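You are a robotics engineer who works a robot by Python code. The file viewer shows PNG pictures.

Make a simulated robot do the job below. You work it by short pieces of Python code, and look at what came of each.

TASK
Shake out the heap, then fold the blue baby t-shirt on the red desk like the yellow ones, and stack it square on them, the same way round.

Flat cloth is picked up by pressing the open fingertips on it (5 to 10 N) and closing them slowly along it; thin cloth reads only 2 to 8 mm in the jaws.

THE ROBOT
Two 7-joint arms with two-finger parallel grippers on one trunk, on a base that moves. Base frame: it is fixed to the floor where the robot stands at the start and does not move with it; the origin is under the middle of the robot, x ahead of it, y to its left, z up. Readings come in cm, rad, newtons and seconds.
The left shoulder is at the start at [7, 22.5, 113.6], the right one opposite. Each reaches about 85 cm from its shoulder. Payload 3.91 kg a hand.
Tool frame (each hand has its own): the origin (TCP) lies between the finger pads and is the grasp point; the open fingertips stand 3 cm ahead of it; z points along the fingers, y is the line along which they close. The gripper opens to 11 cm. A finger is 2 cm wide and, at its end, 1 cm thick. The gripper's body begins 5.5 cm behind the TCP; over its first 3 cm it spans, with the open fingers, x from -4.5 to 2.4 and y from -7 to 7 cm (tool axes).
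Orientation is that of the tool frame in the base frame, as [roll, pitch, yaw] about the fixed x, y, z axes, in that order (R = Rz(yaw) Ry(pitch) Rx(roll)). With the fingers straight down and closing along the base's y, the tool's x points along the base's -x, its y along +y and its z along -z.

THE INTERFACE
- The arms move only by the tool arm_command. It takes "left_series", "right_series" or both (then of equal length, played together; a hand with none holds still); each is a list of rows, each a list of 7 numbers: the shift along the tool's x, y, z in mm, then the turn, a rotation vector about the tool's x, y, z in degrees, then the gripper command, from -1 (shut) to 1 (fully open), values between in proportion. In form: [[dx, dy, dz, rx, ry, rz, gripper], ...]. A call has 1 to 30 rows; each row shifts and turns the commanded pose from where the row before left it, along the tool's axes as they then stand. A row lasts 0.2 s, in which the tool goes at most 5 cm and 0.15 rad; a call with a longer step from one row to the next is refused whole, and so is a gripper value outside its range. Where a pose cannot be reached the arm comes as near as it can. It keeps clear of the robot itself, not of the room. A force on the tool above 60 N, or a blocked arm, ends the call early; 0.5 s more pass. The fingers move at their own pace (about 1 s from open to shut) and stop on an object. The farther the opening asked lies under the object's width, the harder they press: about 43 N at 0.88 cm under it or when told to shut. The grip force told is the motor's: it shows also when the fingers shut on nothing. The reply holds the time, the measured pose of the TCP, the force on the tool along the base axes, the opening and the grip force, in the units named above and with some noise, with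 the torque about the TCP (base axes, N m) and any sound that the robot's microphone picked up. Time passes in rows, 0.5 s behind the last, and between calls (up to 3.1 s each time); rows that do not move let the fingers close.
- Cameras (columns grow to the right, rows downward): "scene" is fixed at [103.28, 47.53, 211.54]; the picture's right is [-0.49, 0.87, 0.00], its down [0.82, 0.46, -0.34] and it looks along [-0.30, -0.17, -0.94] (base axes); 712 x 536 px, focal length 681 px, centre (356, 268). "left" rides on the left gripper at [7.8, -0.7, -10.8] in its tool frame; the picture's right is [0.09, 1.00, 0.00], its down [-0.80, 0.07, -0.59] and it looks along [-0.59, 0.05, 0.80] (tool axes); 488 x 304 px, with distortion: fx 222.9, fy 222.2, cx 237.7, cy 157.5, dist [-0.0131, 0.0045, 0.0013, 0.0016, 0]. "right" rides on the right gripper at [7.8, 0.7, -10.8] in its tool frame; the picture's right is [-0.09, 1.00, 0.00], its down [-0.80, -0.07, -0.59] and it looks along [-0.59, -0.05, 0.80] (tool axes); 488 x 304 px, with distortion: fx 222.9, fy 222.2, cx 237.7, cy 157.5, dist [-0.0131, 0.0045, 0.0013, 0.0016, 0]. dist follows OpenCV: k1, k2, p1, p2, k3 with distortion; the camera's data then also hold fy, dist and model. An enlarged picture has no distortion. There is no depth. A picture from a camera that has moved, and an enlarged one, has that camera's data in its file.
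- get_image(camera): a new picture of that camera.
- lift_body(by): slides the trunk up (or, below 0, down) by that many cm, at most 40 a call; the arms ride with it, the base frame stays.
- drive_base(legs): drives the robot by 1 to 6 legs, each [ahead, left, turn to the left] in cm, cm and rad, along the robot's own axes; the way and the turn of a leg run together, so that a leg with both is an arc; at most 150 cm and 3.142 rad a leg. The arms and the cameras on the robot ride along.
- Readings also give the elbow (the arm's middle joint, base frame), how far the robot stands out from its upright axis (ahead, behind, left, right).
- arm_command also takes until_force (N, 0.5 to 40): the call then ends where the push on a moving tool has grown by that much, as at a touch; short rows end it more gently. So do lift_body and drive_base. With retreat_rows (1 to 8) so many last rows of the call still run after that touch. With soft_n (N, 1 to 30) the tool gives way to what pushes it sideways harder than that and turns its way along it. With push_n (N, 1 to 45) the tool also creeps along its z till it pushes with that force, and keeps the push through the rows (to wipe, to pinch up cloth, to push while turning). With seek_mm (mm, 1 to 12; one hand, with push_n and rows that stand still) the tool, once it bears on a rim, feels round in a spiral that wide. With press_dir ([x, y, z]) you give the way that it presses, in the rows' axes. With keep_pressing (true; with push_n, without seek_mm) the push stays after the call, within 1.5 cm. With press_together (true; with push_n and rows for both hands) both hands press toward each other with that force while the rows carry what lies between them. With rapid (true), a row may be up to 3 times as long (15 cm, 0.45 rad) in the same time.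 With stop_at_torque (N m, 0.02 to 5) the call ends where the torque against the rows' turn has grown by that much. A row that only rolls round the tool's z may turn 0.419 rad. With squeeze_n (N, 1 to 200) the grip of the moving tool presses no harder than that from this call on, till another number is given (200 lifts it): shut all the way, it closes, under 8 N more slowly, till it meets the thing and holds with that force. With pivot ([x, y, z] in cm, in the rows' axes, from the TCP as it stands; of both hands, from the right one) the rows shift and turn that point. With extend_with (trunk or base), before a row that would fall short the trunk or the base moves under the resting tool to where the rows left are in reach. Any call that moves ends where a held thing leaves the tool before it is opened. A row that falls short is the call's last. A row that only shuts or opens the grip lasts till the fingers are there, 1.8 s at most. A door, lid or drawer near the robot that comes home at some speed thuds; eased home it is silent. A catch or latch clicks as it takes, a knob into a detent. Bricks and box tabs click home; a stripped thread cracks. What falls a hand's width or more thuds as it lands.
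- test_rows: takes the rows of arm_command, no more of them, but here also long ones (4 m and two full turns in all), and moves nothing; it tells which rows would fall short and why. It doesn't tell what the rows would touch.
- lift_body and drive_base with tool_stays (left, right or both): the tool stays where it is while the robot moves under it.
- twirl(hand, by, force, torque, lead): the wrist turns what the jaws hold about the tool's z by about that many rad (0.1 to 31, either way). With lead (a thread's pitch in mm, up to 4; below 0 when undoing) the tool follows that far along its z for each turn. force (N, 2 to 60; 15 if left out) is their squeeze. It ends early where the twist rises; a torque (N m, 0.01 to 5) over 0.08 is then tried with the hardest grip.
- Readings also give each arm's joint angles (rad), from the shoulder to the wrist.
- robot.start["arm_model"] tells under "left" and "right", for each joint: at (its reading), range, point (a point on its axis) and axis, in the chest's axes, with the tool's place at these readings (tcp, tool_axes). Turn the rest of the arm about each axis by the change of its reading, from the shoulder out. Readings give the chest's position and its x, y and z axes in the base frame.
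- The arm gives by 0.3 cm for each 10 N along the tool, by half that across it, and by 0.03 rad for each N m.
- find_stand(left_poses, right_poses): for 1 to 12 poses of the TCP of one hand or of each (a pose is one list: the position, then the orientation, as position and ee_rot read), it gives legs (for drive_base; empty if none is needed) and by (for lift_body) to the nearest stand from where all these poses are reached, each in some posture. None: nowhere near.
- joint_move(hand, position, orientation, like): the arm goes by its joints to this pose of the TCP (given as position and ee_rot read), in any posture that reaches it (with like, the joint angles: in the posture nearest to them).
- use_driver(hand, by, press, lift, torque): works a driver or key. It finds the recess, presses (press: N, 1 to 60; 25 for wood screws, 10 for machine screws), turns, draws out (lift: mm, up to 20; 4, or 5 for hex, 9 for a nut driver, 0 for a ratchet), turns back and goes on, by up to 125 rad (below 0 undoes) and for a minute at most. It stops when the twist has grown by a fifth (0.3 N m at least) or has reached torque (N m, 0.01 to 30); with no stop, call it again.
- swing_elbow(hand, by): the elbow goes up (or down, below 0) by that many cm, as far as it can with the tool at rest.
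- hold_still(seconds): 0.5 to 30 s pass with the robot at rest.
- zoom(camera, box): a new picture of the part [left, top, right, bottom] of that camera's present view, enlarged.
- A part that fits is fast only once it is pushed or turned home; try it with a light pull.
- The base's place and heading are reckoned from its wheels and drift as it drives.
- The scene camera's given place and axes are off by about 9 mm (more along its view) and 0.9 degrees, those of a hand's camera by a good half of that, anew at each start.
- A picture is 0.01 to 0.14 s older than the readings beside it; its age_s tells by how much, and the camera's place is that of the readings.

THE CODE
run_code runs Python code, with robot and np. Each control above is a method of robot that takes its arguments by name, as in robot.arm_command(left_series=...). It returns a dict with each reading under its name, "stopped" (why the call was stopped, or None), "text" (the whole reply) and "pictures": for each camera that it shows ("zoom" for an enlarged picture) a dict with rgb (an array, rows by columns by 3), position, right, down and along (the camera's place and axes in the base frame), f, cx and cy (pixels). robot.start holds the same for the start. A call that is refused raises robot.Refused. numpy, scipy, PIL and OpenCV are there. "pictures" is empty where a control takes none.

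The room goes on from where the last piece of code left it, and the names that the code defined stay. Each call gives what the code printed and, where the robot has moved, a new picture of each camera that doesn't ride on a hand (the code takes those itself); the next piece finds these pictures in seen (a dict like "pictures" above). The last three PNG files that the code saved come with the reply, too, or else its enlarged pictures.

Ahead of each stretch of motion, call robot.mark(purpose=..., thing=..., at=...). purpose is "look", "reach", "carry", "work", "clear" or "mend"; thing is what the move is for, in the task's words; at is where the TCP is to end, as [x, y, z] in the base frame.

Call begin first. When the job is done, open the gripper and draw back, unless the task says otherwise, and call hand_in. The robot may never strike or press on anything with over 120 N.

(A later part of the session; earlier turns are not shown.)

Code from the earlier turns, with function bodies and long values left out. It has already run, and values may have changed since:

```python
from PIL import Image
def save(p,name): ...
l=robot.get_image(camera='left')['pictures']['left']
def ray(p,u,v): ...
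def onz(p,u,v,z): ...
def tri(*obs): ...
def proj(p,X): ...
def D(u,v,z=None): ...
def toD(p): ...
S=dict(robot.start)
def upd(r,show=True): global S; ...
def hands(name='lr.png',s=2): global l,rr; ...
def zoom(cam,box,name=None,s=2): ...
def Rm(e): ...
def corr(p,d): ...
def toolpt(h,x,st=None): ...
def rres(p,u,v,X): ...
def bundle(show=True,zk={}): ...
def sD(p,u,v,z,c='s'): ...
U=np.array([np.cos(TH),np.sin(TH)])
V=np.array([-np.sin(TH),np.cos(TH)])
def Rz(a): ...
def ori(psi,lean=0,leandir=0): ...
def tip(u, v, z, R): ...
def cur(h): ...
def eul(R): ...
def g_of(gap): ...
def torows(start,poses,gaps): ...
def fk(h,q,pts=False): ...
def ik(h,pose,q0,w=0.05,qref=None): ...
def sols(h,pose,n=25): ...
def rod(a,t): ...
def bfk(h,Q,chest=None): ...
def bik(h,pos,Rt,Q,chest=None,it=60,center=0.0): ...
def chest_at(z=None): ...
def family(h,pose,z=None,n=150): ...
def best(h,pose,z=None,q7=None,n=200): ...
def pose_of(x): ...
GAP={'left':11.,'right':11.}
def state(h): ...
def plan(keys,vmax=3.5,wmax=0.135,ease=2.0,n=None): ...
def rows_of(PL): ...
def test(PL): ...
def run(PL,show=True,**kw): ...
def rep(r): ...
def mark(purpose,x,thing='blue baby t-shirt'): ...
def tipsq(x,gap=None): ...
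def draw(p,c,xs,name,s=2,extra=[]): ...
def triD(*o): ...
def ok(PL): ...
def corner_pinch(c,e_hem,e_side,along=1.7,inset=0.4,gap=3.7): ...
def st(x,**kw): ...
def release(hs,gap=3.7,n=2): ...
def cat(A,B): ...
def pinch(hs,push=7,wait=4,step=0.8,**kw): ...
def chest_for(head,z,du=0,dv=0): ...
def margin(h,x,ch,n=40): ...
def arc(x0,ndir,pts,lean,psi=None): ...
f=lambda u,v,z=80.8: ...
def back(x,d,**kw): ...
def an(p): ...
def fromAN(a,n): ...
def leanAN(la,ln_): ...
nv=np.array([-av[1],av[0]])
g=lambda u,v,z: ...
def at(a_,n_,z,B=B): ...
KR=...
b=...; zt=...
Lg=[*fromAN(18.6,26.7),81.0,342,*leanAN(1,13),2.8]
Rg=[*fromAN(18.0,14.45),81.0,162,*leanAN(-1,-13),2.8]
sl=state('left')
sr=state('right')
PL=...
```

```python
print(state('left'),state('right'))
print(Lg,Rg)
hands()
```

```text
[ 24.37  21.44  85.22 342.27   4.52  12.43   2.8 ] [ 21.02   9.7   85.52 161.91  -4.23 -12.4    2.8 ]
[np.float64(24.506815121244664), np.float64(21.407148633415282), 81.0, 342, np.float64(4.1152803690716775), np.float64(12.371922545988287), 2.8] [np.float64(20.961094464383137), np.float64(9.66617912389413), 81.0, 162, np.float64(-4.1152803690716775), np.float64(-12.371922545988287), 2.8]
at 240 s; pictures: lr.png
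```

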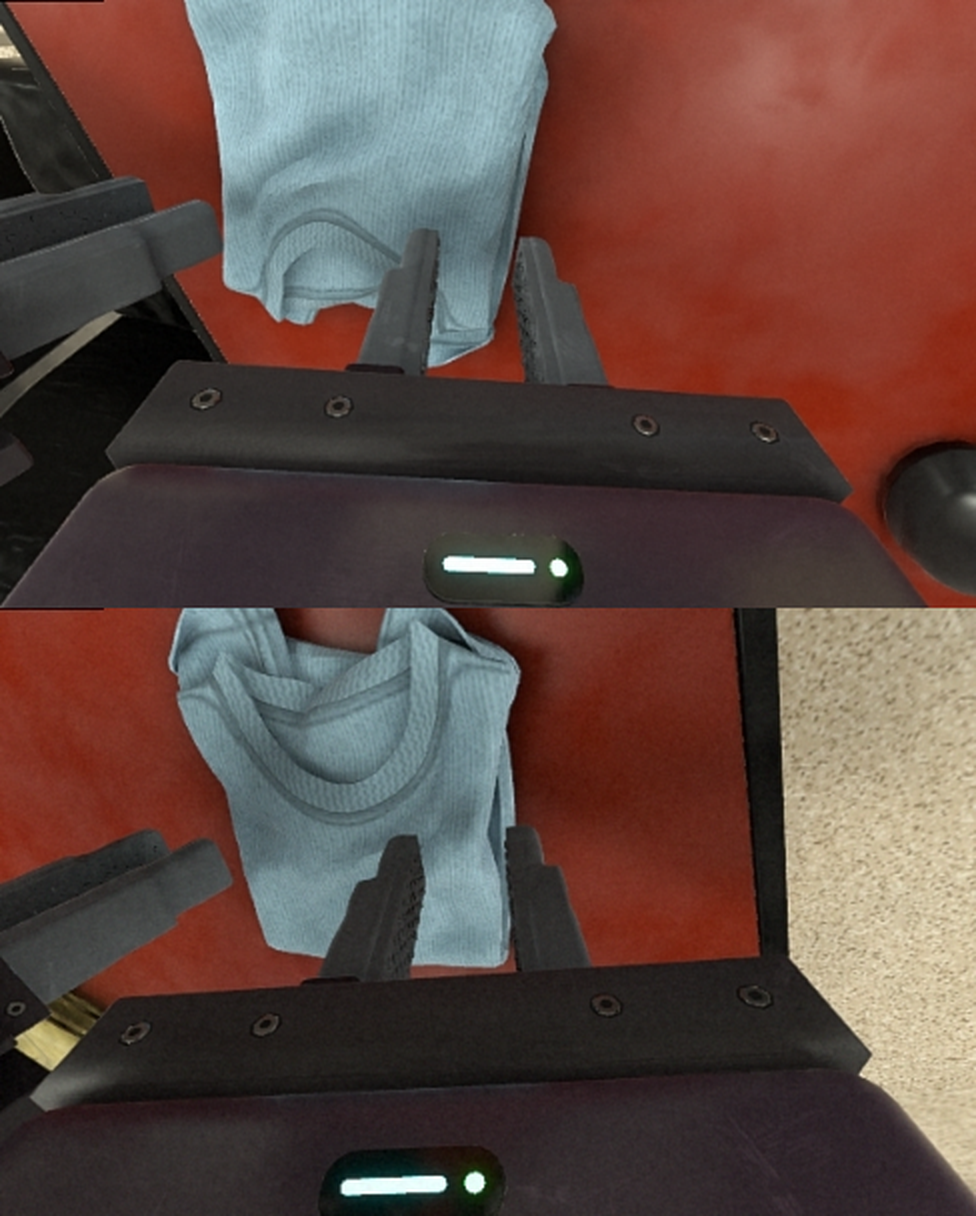

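```python
draw(l,'l',[np.array(Lg),np.array(Rg)],'a.png',2.5)
draw(rr,'r',[np.array(Lg),np.array(Rg)],'b.png',2.5)
sc=robot.get_image(camera='scene')['pictures']['scene']
Image.fromarray(sc['rgb']).resize((1424,1072),Image.LANCZOS).save('sc.png')
print({k:v for k,v in S.items() if k!='text'})
```

```text
{'stopped': None, 'time': 239.5, 'left_position': [96.08, 56.74, 88.14], 'left_ee_rot': [-2.911, -0.009, -2.897], 'left_wrist_force': [-1.1, 0.4, -3.9], 'left_wrist_torque': [-0.25, -0.16, 0.05], 'left_finger_gap': 2.71, 'left_grip_force': 0.0, 'left_joint angles': [1.26, 0.565, -1.524, 1.393, -1.288, -0.037, 2.112], 'left_elbow': [67.5, 70.4, 119.2], 'right_position': [99.71, 43.66, 88.44], 'right_ee_rot': [-2.913, -0.003, 0.239], 'right_wrist_force': [-2.3, 0.1, 0.0], 'right_wrist_torque': [-0.03, -0.18, -0.11], 'right_finger_gap': 2.81, 'right_grip_force': 0.0, 'right_joint angles': [1.564, 0.37, -1.991, 1.604, -0.92, -0.007, -0.094], 'right_elbow': [102.7, 11.5, 126.2], 'trunk travel left (down, up)': [-76.7, 17.3], 'robot x, y, heading': [56.42, 22.58, 0.489], 'stands out': [59.0, 26.0, 44.0, 39.0], 'chest position': [56.92, 23.08, 127.17], 'chest axes': [[0.8827, 0.4699, -0.0048], [-0.4699, 0.8827, -0.0005], [0.004, 0.0027, 1.0]], 'pictures': {'scene': {'position': array([103.28,  47.53, 211.54]), 'right': array([-0.49,  0.87,  0.  ]), 'down': array([ 0.82,  0.46, -0.34]), 'along': array([-0.3 , -0.17, -0.94]), 'f': 681.0, 'cx': 356.0, 'cy': 268.0, 'age_s': 0.132, 'rgb': array([[[181, 170, 139],
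        [179, 167, 137],
        [176, 165, 136],
        ...,
        [223, 217, 192],
        [210, 200, 173],
        [213, 204, 175]],

       [[184, 173, 143],
        [185, 173, 144],
        [210, 200, 171],
        ...,
        [230, 223, 199],
        [217, 207, 181],
        [212, 202, 177]],

       [[177, 165, 137],
        [154, 143, 114],
        [167, 156, 128],
        ...,
        [213, 204, 180],
        [225, 216, 193],
        [219, 210, 187]],

       ...,

       [[130, 119,  94],
        [123, 112,  88],
        [122, 110,  87],
        ...,
        [ 28,  28,  27],
        [ 29,  28,  27],
        [ 29,  29,  26]],

       [[128, 117,  91],
        [107,  96,  71],
        [109,  98,  76],
        ...,
        [ 26,  25,  24],
        [ 21,  21,  20],
        [ 22,  22,  20]],

       [[131, 121,  95],
        [109,  98,  74],
        [121, 111,  89],
        ...,
        [ 23,  22,  21],
        [ 20,  21,  20],
        [ 18,  19,  18]]], shape=(536, 712, 3), dtype=uint8)}, 'right': {'position': array([ 36.61,   1.09, 125.88]), 'right': array([ 0.09,  1.  , -0.  ]), 'down': array([ 0.8 , -0.07,  0.59]), 'along': array([ 0.59, -0.05, -0.81]), 'f': 222.9, 'cx': 237.7, 'cy': 157.5, 'fy': 222.2, 'dist': array([-0.01,  0.  ,  0.  ,  0.  ,  0.  ]), 'model': 'radial', 'age_s': 0.123, 'rgb': array([[[ 59,  47,  26],
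        [ 55,  44,  23],
        [ 62,  54,  31],
        ...,
        [ 31,  30,  25],
        [ 32,  28,  23],
        [ 30,  28,  22]],

       [[255, 242, 212],
        [255, 248, 218],
        [255, 255, 226],
        ...,
        [ 31,  28,  23],
        [ 29,  25,  20],
        [ 31,  29,  22]],

       [[255, 246, 208],
        [254, 242, 204],
        [255, 249, 212],
        ...,
        [ 33,  30,  22],
        [ 31,  29,  23],
        [ 32,  30,  24]],

       ...,

       [[ 64,  56,  58],
        [ 63,  54,  57],
        [ 61,  53,  54],
        ...,
        [ 75,  61,  68],
        [ 76,  61,  70],
        [ 75,  62,  70]],

       [[ 64,  56,  61],
        [ 66,  59,  61],
        [ 60,  52,  56],
        ...,
        [ 74,  62,  68],
        [ 73,  59,  67],
        [ 72,  59,  68]],

       [[ 60,  54,  56],
        [ 63,  57,  58],
        [ 62,  54,  58],
        ...,
        [ 73,  60,  67],
        [ 78,  63,  71],
        [ 76,  63,  71]]], shape=(304, 488, 3), dtype=uint8)}, 'left': {'position': array([ 34.52,  43.93, 125.37]), 'right': array([-0.09,  1.  , -0.  ]), 'down': array([0.8 , 0.07, 0.59]), 'along': array([ 0.59,  0.05, -0.81]), 'f': 222.9, 'cx': 237.7, 'cy': 157.5, 'fy': 222.2, 'dist': array([-0.01,  0.  ,  0.  ,  0.  ,  0.  ]), 'model': 'radial', 'age_s': 0.117, 'rgb': array([[[ 41,  33,  16],
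        [ 44,  36,  19],
        [ 44,  37,  20],
        ...,
        [122,  45,  33],
        [121,  46,  32],
        [118,  43,  30]],

       [[198, 186, 160],
        [204, 191, 167],
        [202, 189, 165],
        ...,
        [121,  45,  31],
        [120,  45,  31],
        [121,  46,  33]],

       [[198, 184, 150],
        [197, 182, 151],
        [185, 168, 139],
        ...,
        [119,  43,  29],
        [120,  45,  31],
        [122,  46,  32]],

       ...,

       [[106,  99,  89],
        [ 93,  87,  80],
        [ 77,  71,  66],
        ...,
        [ 12,  11,  11],
        [ 10,  10,   9],
        [  8,  10,   8]],

       [[100,  92,  85],
        [ 80,  72,  69],
        [ 69,  62,  60],
        ...,
        [ 12,  11,  10],
        [ 11,  10,   9],
        [ 11,  12,  10]],

       [[ 88,  80,  75],
        [ 71,  63,  62],
        [ 65,  58,  57],
        ...,
        [ 12,  12,  11],
        [ 11,  10,   9],
        [ 11,  11,   9]]], shape=(304, 488, 3), dtype=uint8)}}, 'arm_model': {'left': {'at': [-0.13491, 2.54836, 0.09809, 1.54654, -1.46328, 0.96587, 1.72753], 'range': [[-1.15192, 2.96706], [-0.40143, 2.56563], [-2.56563, 2.56563], [0.03491, 2.51327], [-1.46608, 1.46608], [-2.00713, 2.00713], [-3.00197, 3.00197]], 'point': [[6.63, 15.3, 0.07], [6.63, 22.3, 0.08], [7.61, 27.32, 7.49], [11.89, 38.86, 24.62], [40.45, 38.06, 24.65], [41.43, 44.16, 20.41], [41.45, 44.18, 14.91]], 'axis': [[0.0, -1.0, -0.0018], [0.9913, 0.0002, -0.1313], [-0.1089, -0.5575, -0.823], [0.0241, 0.8262, -0.5629], [-0.0848, -0.5593, -0.8246], [-0.9878, 0.1558, -0.0042], [-0.0047, -0.0029, 1.0]], 'slides': [False, False, False, False, False, False, False], 'tcp': [41.52, 44.22, 1.41], 'tool_axes': [[-1.0, -0.0002, -0.0047], [-0.0003, 1.0, 0.0029], [0.0047, 0.0029, -1.0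]]}, 'right': {'at': [2.88398, -0.03438, -2.43089, 1.62595, -0.48468, 1.2617, -2.90772], 'range': [[-1.15192, 2.96706], [-0.40143, 2.56563], [-2.56563, 2.56563], [0.03491, 2.51327], [-1.46608, 1.46608], [-2.00713, 2.00713], [-3.00197, 3.00197]], 'point': [[6.63, -15.7, 0.01], [6.63, -22.7, 0.0], [8.9, -22.41, 8.71], [15.63, -20.42, 28.6], [36.53, -1.77, 22.98], [43.49, -0.1, 20.73], [43.52, -0.09, 15.23]], 'axis': [[0.0, -1.0, -0.0018], [0.9678, 0.0005, -0.2516], [0.2514, 0.0326, 0.9673], [-0.6379, 0.7572, 0.1403], [0.2912, 0.0685, 0.9542], [-0.2323, 0.9726, 0.0011], [0.005, 0.0023, -1.0]], 'slides': [False, False, False, False, False, False, False], 'tcp': [43.59, -0.06, 1.73], 'tool_axes': [[-1.0, -0.0005, -0.005], [-0.0005, 1.0, 0.0023], [0.005, 0.0023, -1.0]]}}, "right joints allow a turn about the tool's z of": [3.316, -3.142], "left joints allow a turn about the tool's z of": [5.585, -0.873], 'left_mean force': [-2.07, 1.04, 3.14], 'right_mean force': [-0.68, 0.1, -0.47], 'right hand out of reach, approached as far as the arm can': 'row 15 (row 15: joint 3 at its end (1 is at the shoulder); short by 1.4 cm and 0.0 rad)', 'left_still pressing with': 4}
at 240 s; pictures: a.png, b.png, sc.png
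```

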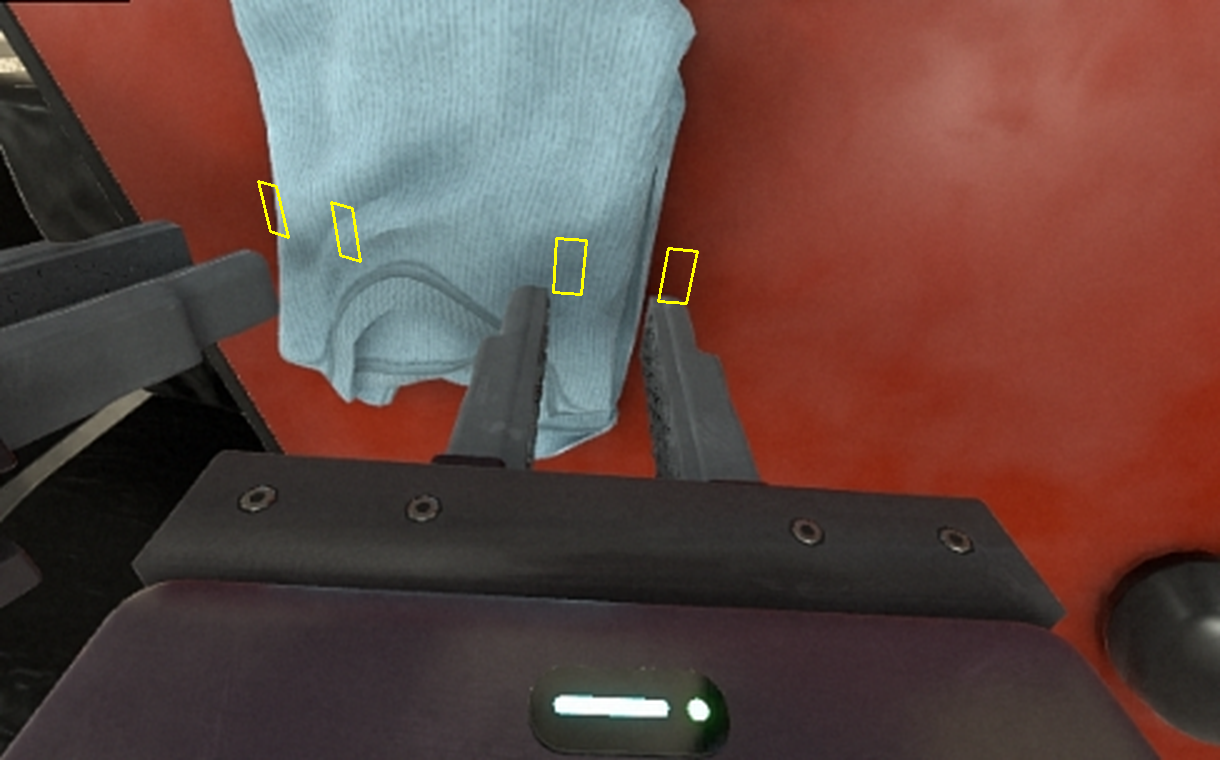

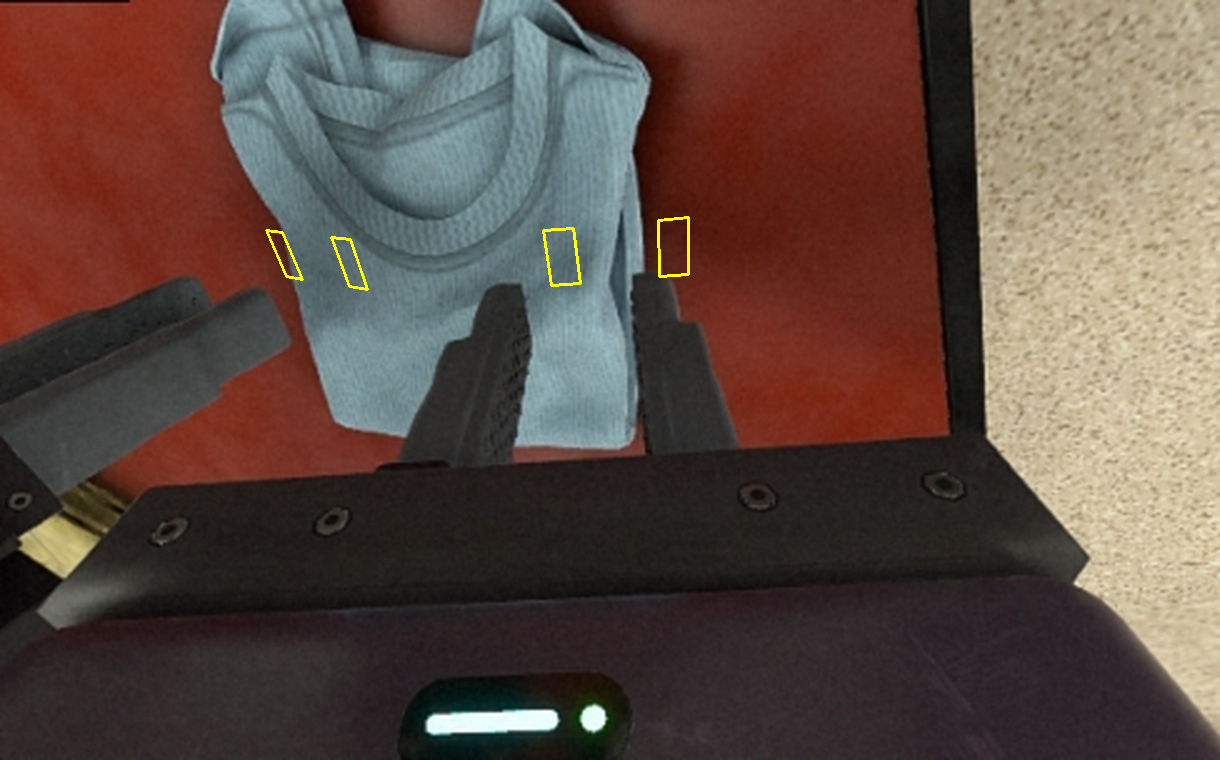

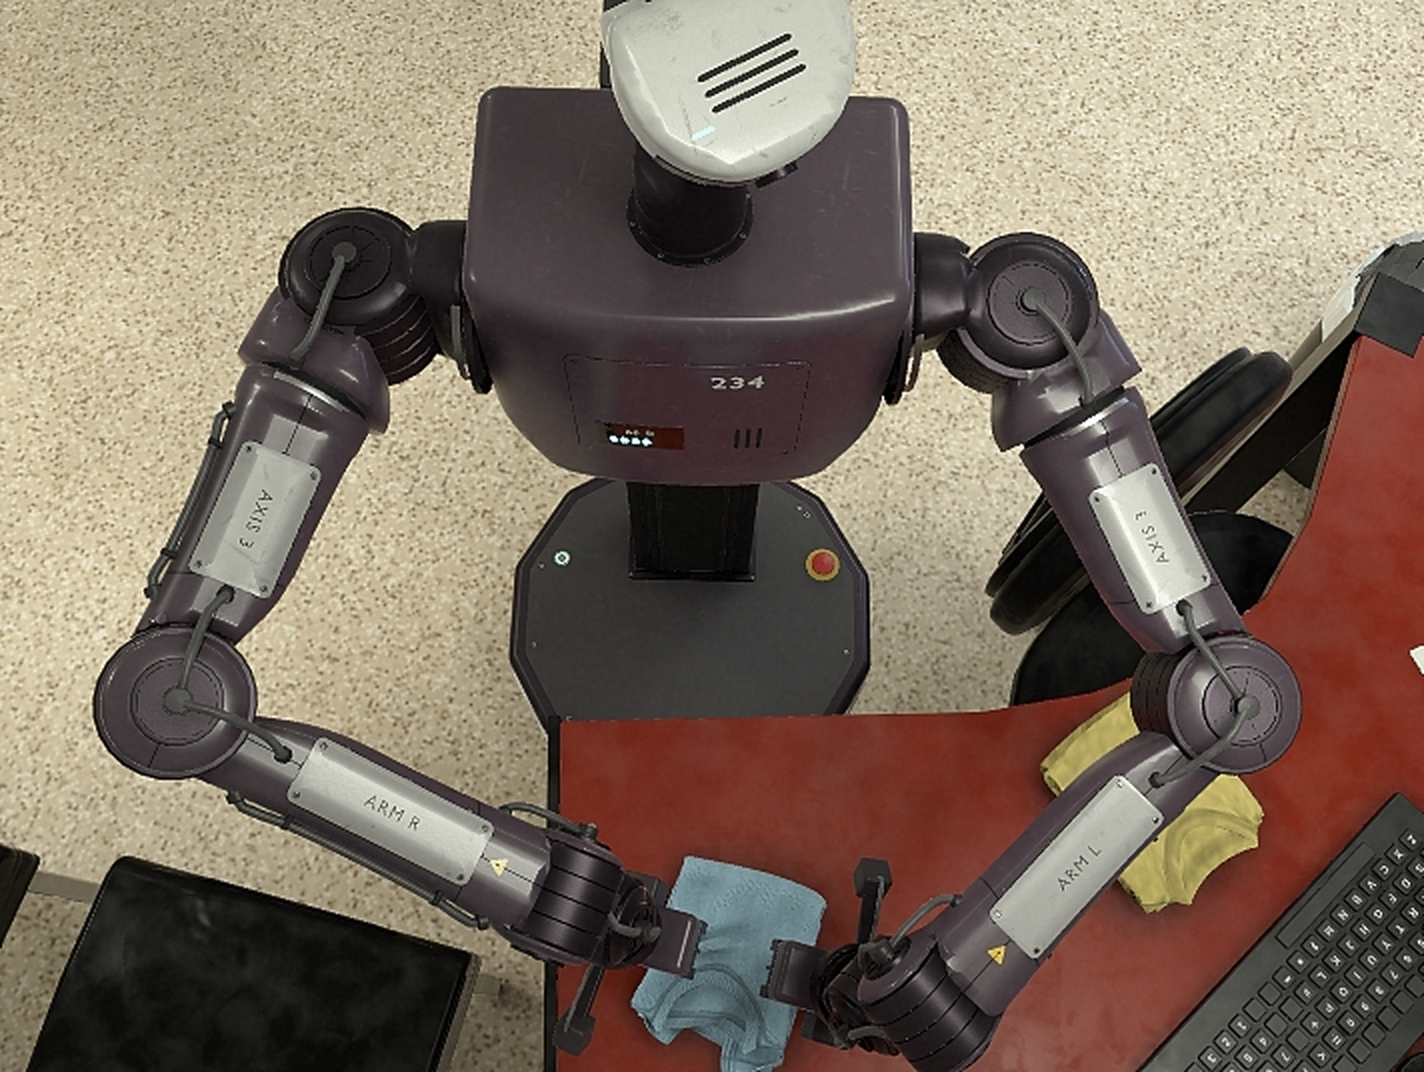

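```python
Lg=np.array([*fromAN(18.7,26.65),81.0,342,*leanAN(1,13),2.8]); Rg=np.array([*fromAN(18.1,14.55),81.0,162,*leanAN(-1,-13),2.8])
# check the shut poses, too
Lc=np.array([*fromAN(18.65,25.6),80.5,342,*leanAN(1,13),0.5]); Rc=np.array([*fromAN(18.15,15.6),80.5,162,*leanAN(-1,-13),0.5])
ok(plan({'left':[Lg,Lc],'right':[Rg,Rc]},vmax=1.2))
PL=plan({'left':[Lg],'right':[Rg]},vmax=1.2)
if ok(PL):
    mark('reach',Lg); r=run(PL); hands()
```

```text
7 rows: every row is in reach
6 rows: every row is in reach
t 241.2 stopped: None chest z 127.17 
  left [ 24.62  21.29  81.01 342.23   4.11  12.44] gap 2.71 gf 0.0 F [0.7, -0.3, -2.7] q [ 1.2   0.53 -1.55  1.3  -1.21 -0.06  2.05]
  right [ 21.11   9.73  81.02 161.91  -4.14 -12.3 ] gap 2.81 gf 0.5 F [-0.9, 0.5, 1.6] q [ 1.48  0.33 -2.03  1.51 -0.85 -0.04 -0.15]
at 241 s; pictures: scene, lr.png
```

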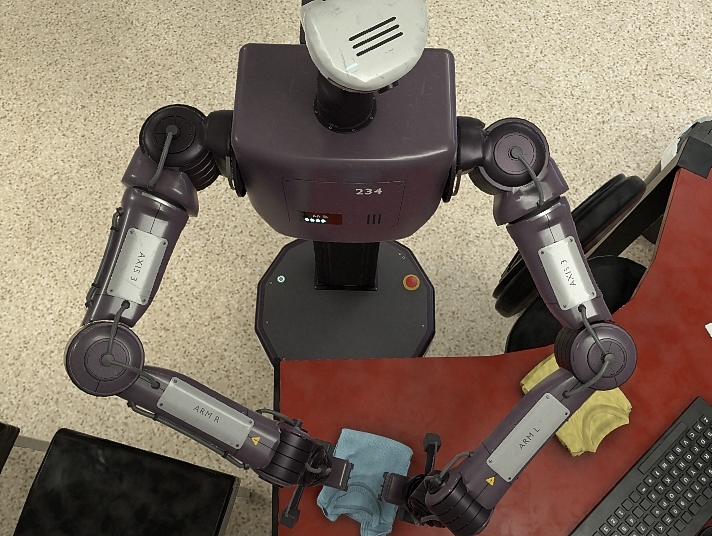

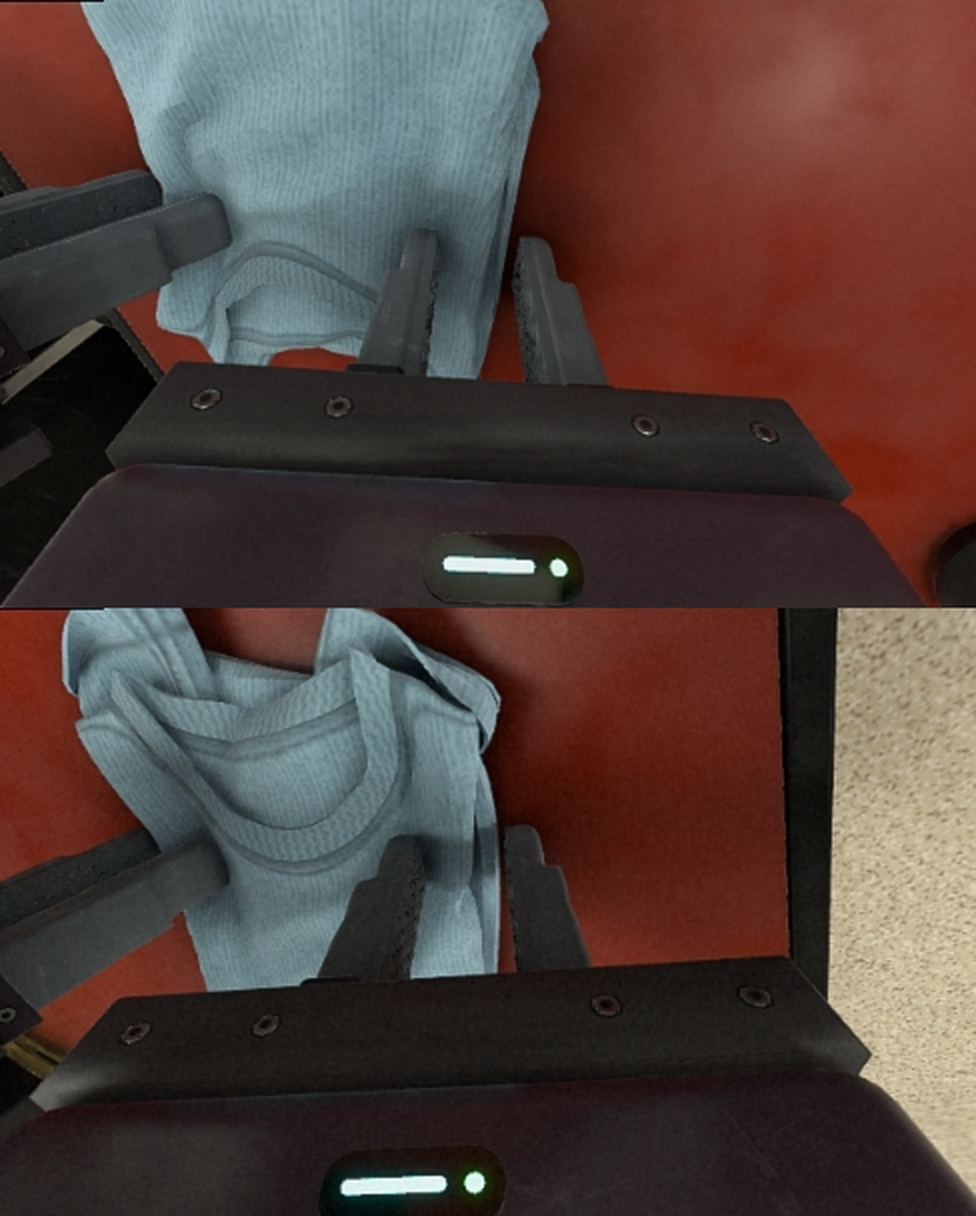

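```python
gs=[2.8]*4+[2.3,1.8,1.3,0,0,0]
sh=[0]*4+[0.05,0.22,0.25,0.3,0.2,0]
A={}
for h,sg in (('left',-1),('right',1)):
    p,R=cur(h); d=sg*(nv[0]*U+nv[1]*V); d=np.r_[d[:2],-0.25]
    A[h+'_series']=[[*(R.T@d*s*10),0,0,0,g_of(g)] for g,s in zip(gs,sh)]
    print(np.array(A[h+'_series']))
mark('reach',Lc)
r=robot.arm_command(push_n=7,**A); GAP['left']=GAP['right']=0.; upd(r,False); rep(r); hands()
print(an(state('left')[:2]),an(state('right')[:2]))
```

```text
[[-0.   -0.    0.    0.    0.    0.   -0.49]
 [-0.   -0.    0.    0.    0.    0.   -0.49]
 [-0.   -0.    0.    0.    0.    0.   -0.49]
 [-0.   -0.    0.    0.    0.    0.   -0.49]
 [-0.03 -0.46  0.23  0.    0.    0.   -0.58]
 [-0.15 -2.01  1.03  0.    0.    0.   -0.67]
 [-0.17 -2.29  1.17  0.    0.    0.   -0.76]
 [-0.2  -2.75  1.41  0.    0.    0.   -1.  ]
 [-0.13 -1.83  0.94  0.    0.    0.   -1.  ]
 [-0.   -0.    0.    0.    0.    0.   -1.  ]]
[[-0.   -0.    0.    0.    0.    0.   -0.49]
 [-0.   -0.    0.    0.    0.    0.   -0.49]
 [-0.   -0.    0.    0.    0.    0.   -0.49]
 [-0.   -0.    0.    0.    0.    0.   -0.49]
 [-0.04 -0.46  0.23  0.    0.    0.   -0.58]
 [-0.16 -2.01  1.03  0.    0.    0.   -0.67]
 [-0.18 -2.29  1.17  0.    0.    0.   -0.76]
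 [-0.22 -2.75  1.4   0.    0.    0.   -1.  ]
 [-0.14 -1.83  0.94  0.    0.    0.   -1.  ]
 [-0.   -0.    0.    0.    0.    0.   -1.  ]]
t 248.5 stopped: None chest z 127.18 
  left [ 24.39  20.29  80.6  341.8    3.98  12.48] gap 0.57 gf 31.5 F [-2.9, 2.6, 5.4] q [ 1.19  0.5  -1.55  1.28 -1.2  -0.07  2.04]
  right [ 21.41  10.97  80.67 162.04  -4.38 -12.59] gap 0.63 gf 26.2 F [0.1, -1.1, 10.9] q [ 1.46  0.29 -2.02  1.46 -0.85 -0.03 -0.15]
[18.76 25.59] [18.12 15.82]
at 249 s; pictures: scene, lr.png
```

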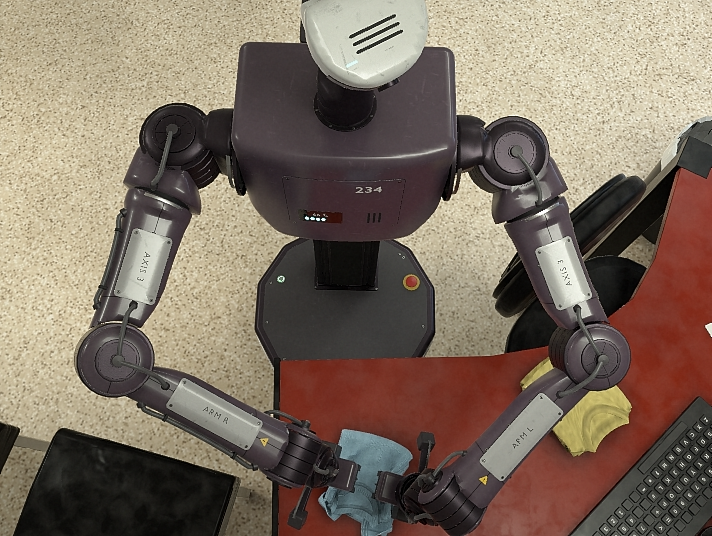

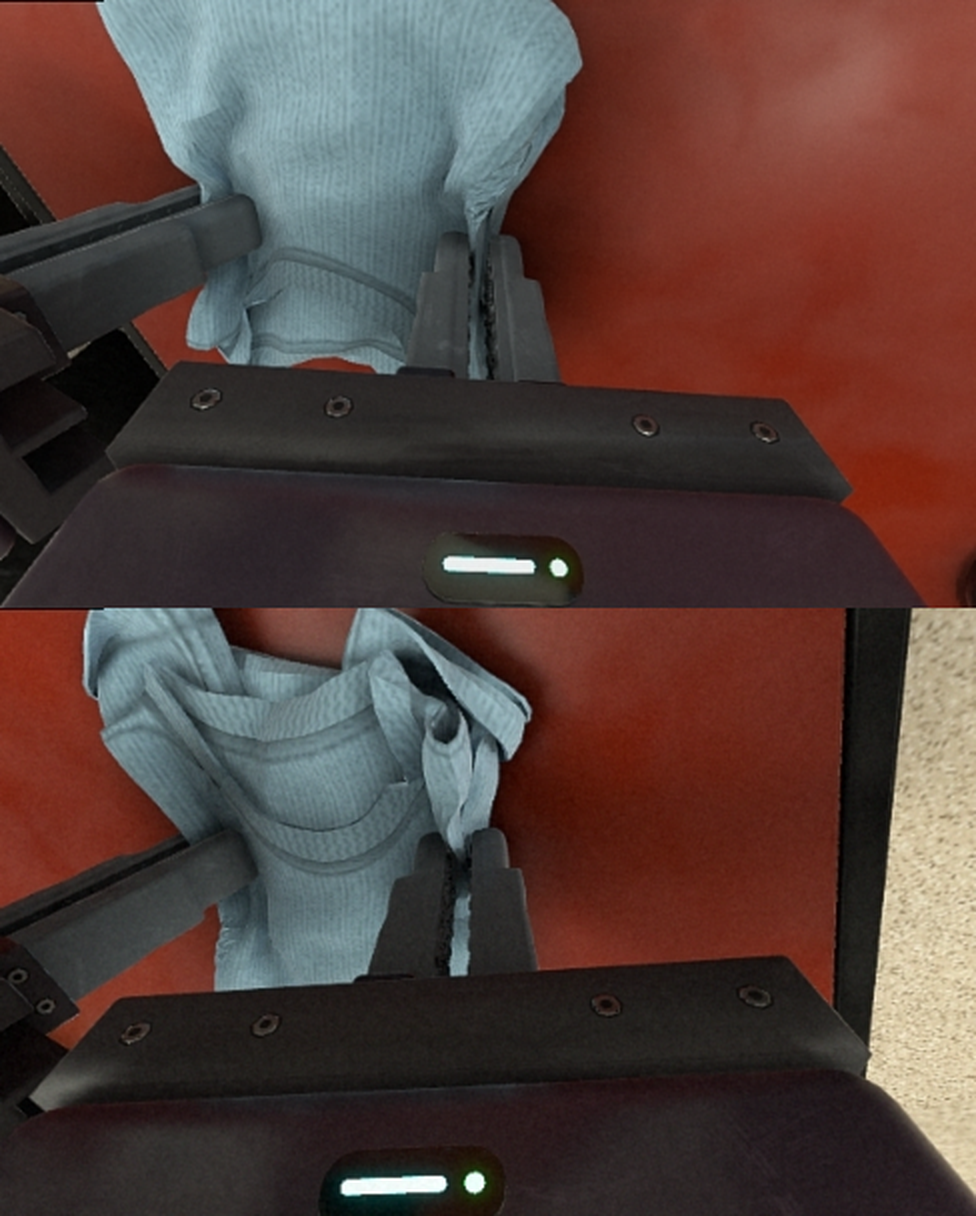

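```python
L0=state('left'); R0=state('right')
L1=st(L0,dz=3.5); R1=st(R0,z=L1[2])
PL=plan({'left':[L1],'right':[R1]},vmax=0.9)
if ok(PL):
    mark('carry',L1); r=run(PL); hands()
    z=zoom('scene',(290,400,460,536),'z.png',1.5)
```

```text
Traceback (most recent call last):
  File "code84", line 3, in <module>
    PL=plan({'left':[L1],'right':[R1]},vmax=0.9)
  File "code15", line 13, in plan
    K={h:np.vstack([state(h)]+[np.array(x,float) for x in ks]) for h,ks in keys.items()}
                    ~~~~~^^^
  File "code15", line 8, in state
    Rl=ori(0,lean,np.degrees(d))@ori(0).T; M=Rl.T@R@ori(0).T; psi=np.degrees(np.arctan2(M[1,0],M[0,0]))
       ~~~^^^^^^^^^^^^^^^^^^^^^^
  File "code12", line 8, in ori
    return Rot.from_rotvec(ax*np.radians(lean)).as_matrix()@Rz(TH+np.radians(psi))@R0
           ~~~~~~~~~~~~~~~~~~~~~~~~~~~~~~~~~~~~~~~~~~~~~~~~~~~~~~~~~~~~~~~~~~~~~~~^~~
ValueError: matmul: Input operand 1 has a mismatch in its core dimension 0, with gufunc signature (n?,k),(k,m?)->(n?,m?) (size 7 is different from 3)
at 249 s; pictures: none, as the robot has not moved
```

```python
R0=np.diag([-1.,1.,-1.])
import types
used=set()
for k_,f in list(globals().items()):
    if isinstance(f,types.FunctionType): used|=set(f.__code__.co_names)
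print([n for n in ('L0','L1','R1','A','z','d','p','R','sh','gs','sc','sg','f') if n in used])
print(state('left'),state('right'))
Lp=state('left'); Rp=state('right')
assert abs(Lp[3]-341.8)<1 and abs(Rp[3]-162)<1
La=st(Lp,dz=3.5); Ra=st(Rp,z=La[2])
PL=plan({'left':[La],'right':[Ra]},vmax=0.9)
if ok(PL):
    mark('carry',La); r=run(PL); hands()
    zz=zoom('scene',(290,400,460,536),'z.png',1.5)
```

```text
[]
[ 24.39  20.29  80.6  341.8    3.98  12.48   0.  ] [ 21.41  10.97  80.67 162.04  -4.38 -12.59   0.  ]
6 rows: every row is in reach
t 250.2 stopped: None chest z 127.17 
  left [ 24.34  20.16  83.76 341.81   4.09  12.44] gap 0.55 gf 30.2 F [-1.1, 1.8, -3.4] q [ 1.23  0.53 -1.51  1.36 -1.27 -0.07  2.1 ]
  right [ 21.35  10.89  83.73 162.03  -4.21 -12.22] gap 0.61 gf 25.6 F [-0.2, 0.5, -0.7] q [ 1.51  0.32 -1.98  1.53 -0.91 -0.02 -0.12]
at 250 s; pictures: scene, lr.png, z.png
```

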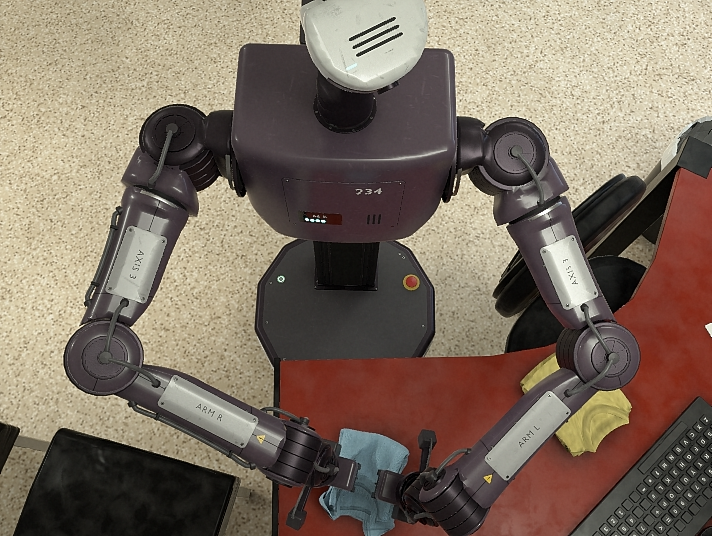

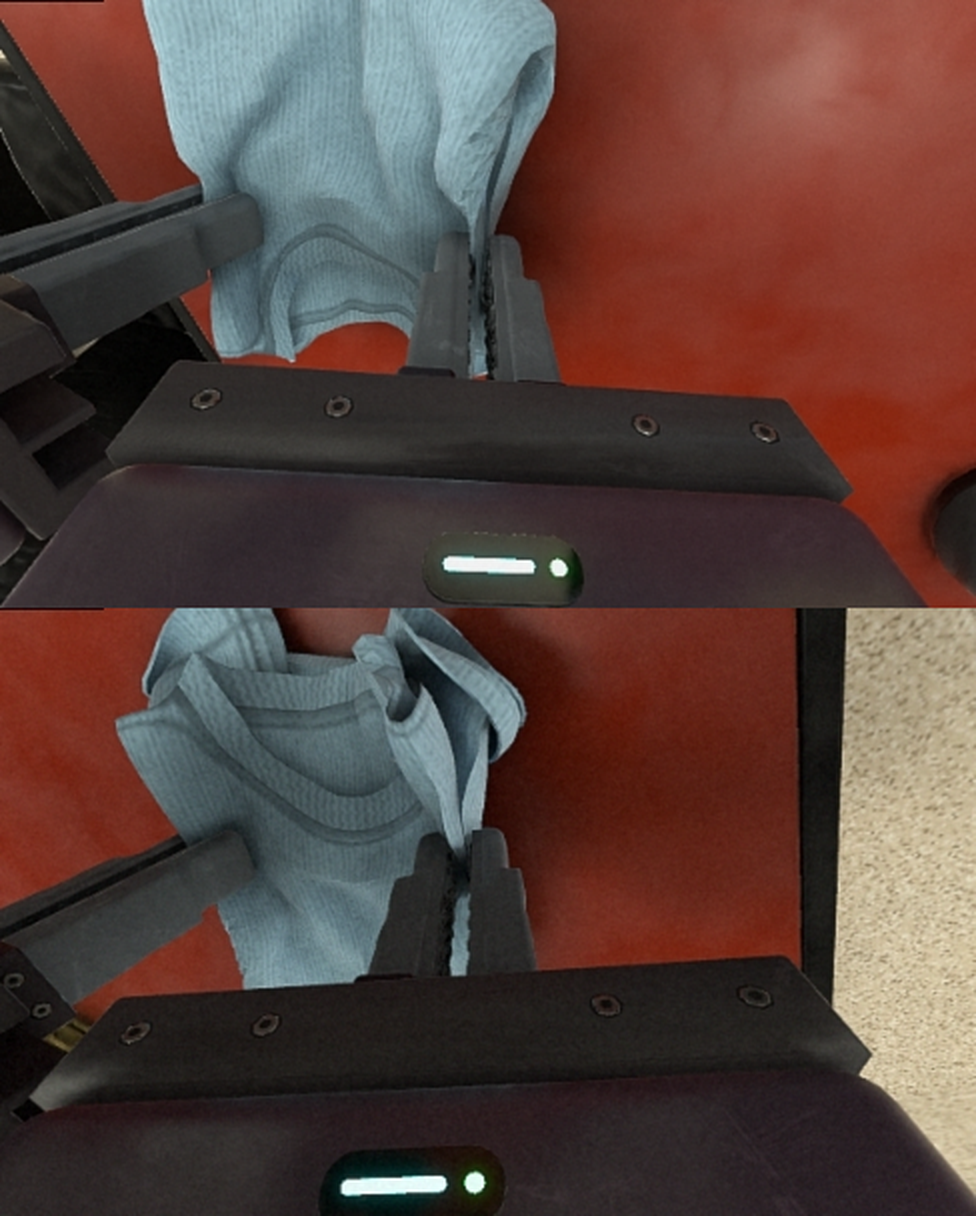

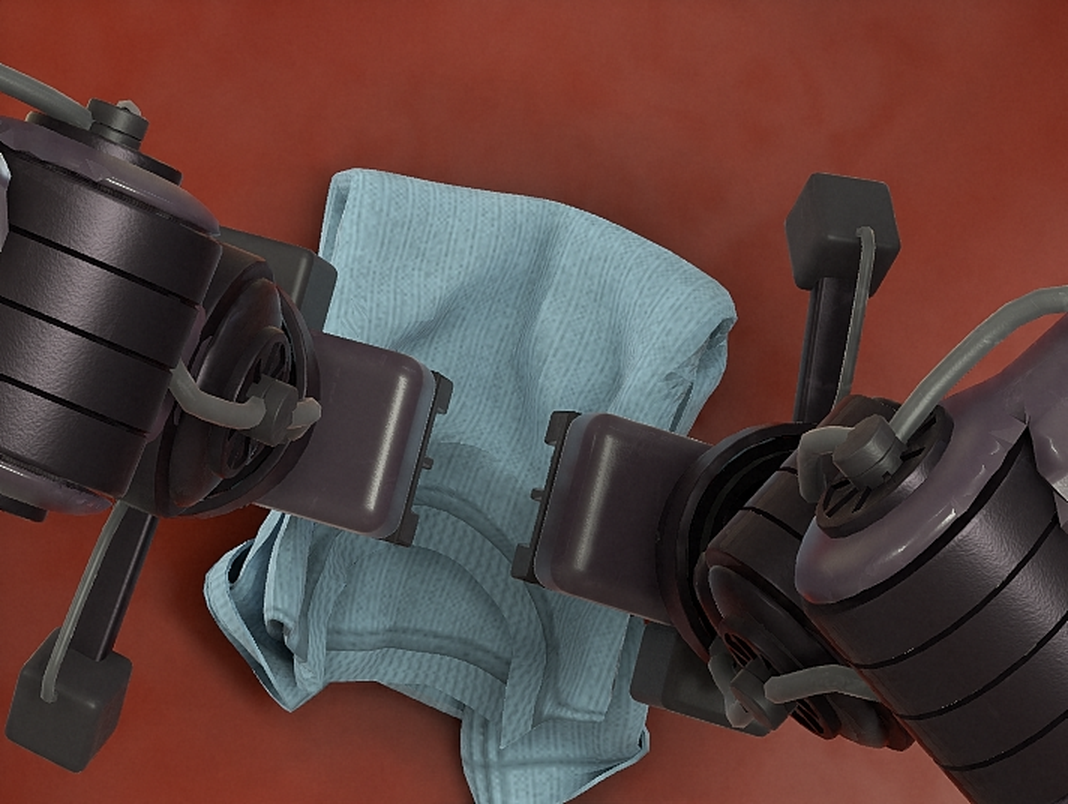

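```python
Lp=state('left'); Rp=state('right')
La=st(Lp,z=89.0,du=0.35*nv[0],dv=0.35*nv[1]); Ra=st(Rp,z=89.0,du=-0.35*nv[0],dv=-0.35*nv[1])
PL=plan({'left':[La],'right':[Ra]},vmax=1.2)
if ok(PL):
    mark('carry',La); r=run(PL); hands()
    zz=zoom('scene',(290,400,460,536),'z.png',1.5)
```

```text
7 rows: every row is in reach
t 252.2 stopped: None chest z 127.18 
  left [ 24.39  20.51  88.97 341.81   4.09  12.44] gap 0.55 gf 30.5 F [-0.9, 1.9, -3.7] q [ 1.39  0.57 -1.61  1.47 -1.28  0.04  2.2 ]
  right [ 21.37  10.5   89.07 162.03  -4.21 -12.22] gap 0.61 gf 25.0 F [-0.8, 0.8, -1.3] q [ 1.61  0.37 -1.93  1.63 -1.    0.02 -0.07]
at 253 s; pictures: scene, lr.png, z.png
```

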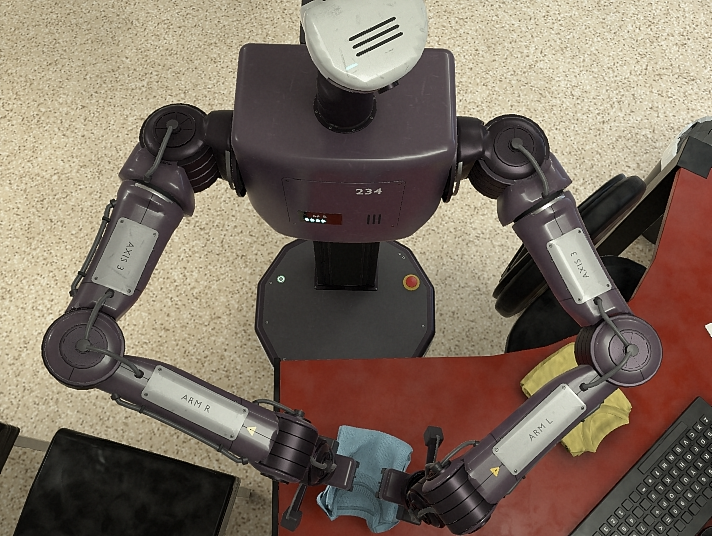

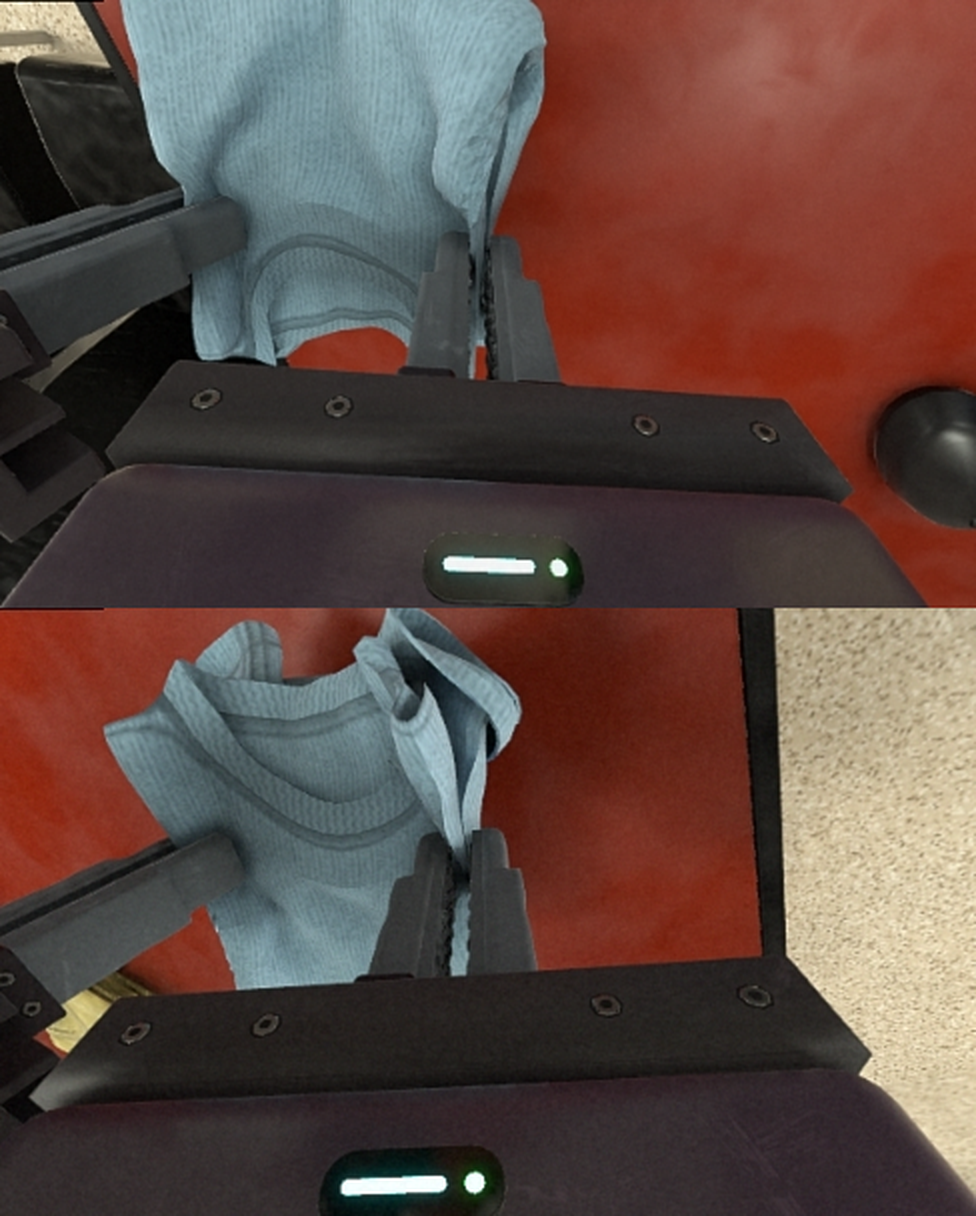

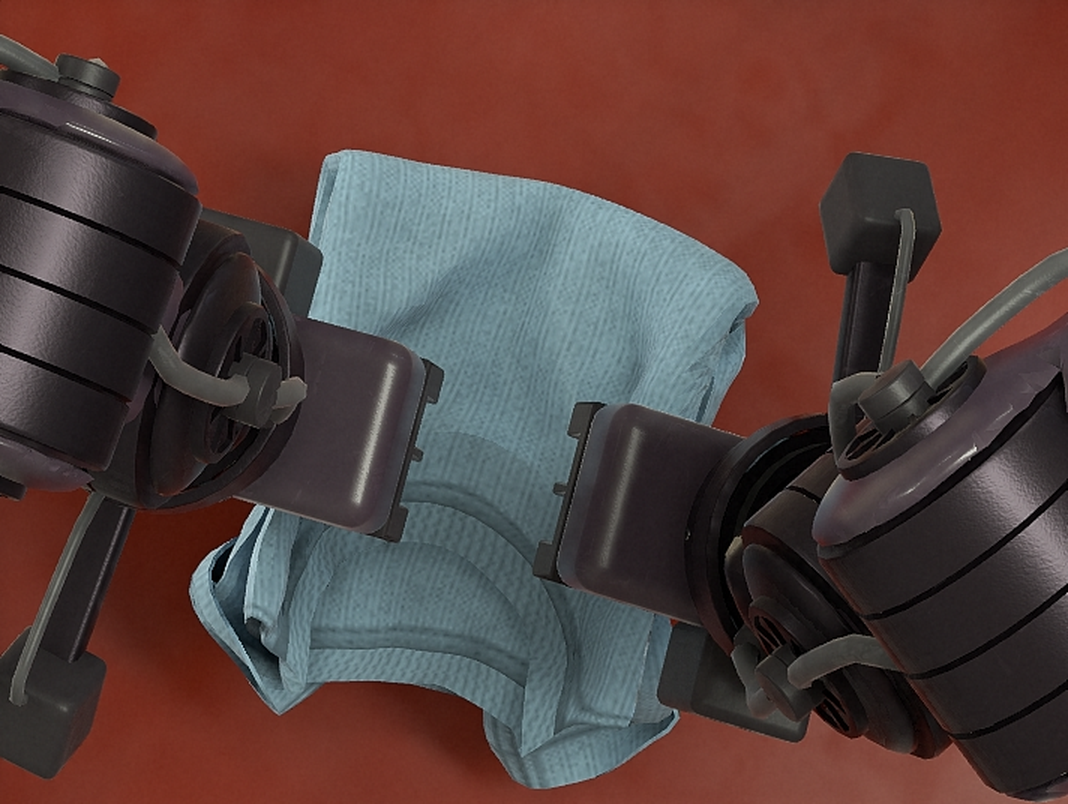

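```python
print('Lflap',triD(('s',zz,540/1.5,787/1.5),('r',rr,250/2,(620-608)/2)))
print('Lcollar tip',triD(('s',zz,523/1.5,757/1.5),('r',rr,177/2,(660-608)/2)))
print('L shoulder',triD(('s',zz,630/1.5,725/1.5),('r',rr,105/2,(728-608)/2)))
print('R flap corner',triD(('s',zz,192/1.5,580/1.5),('r',rr,520/2,(708-608)/2)))
print('L crease',triD(('s',zz,758/1.5,300/1.5),('l',l,545/2,38/2)))
for zt in (87,88,89,90):
    print(zt,[np.round(sD(zz,a/1.5,b/1.5,zt)[:2],1) for a,b in ((335,153),(550,184),(758,298),(280,712))])
print(S['robot x, y, heading'],toD([*S['robot x, y, heading'][:2],0]))
zl=zoom('left',(40,0,320,190),'a.png',2); zr=zoom('right',(30,0,310,190),'b.png',2)
```

```text
Lflap (array([31.34, 17.15, 83.67]), [0.06, 0.06])
Lcollar tip (array([30.28, 16.54, 89.05]), [0.02, 0.02])
L shoulder (array([29.57, 19.56, 90.27]), [0.06, 0.06])
R flap corner (array([25.1 ,  7.26, 88.33]), [0.04, 0.04])
L crease (array([18.15, 23.99, 90.76]), [0.03, 0.03])
87 [array([13. , 11.8]), array([14.2, 18.3]), array([17.8, 24.3]), array([28.8,  9.6])]
88 [array([13.1, 11.8]), array([14.3, 18.2]), array([17.9, 24.2]), array([28.8,  9.7])]
89 [array([13.2, 11.8]), array([14.4, 18.2]), array([17.9, 24.1]), array([28.8,  9.7])]
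90 [array([13.3, 11.8]), array([14.5, 18.1]), array([18., 24.]), array([28.7,  9.7])]
[56.42, 22.58, 0.489] [-27.1   13.95   0.  ]
at 254 s; pictures: a.png, b.png
```

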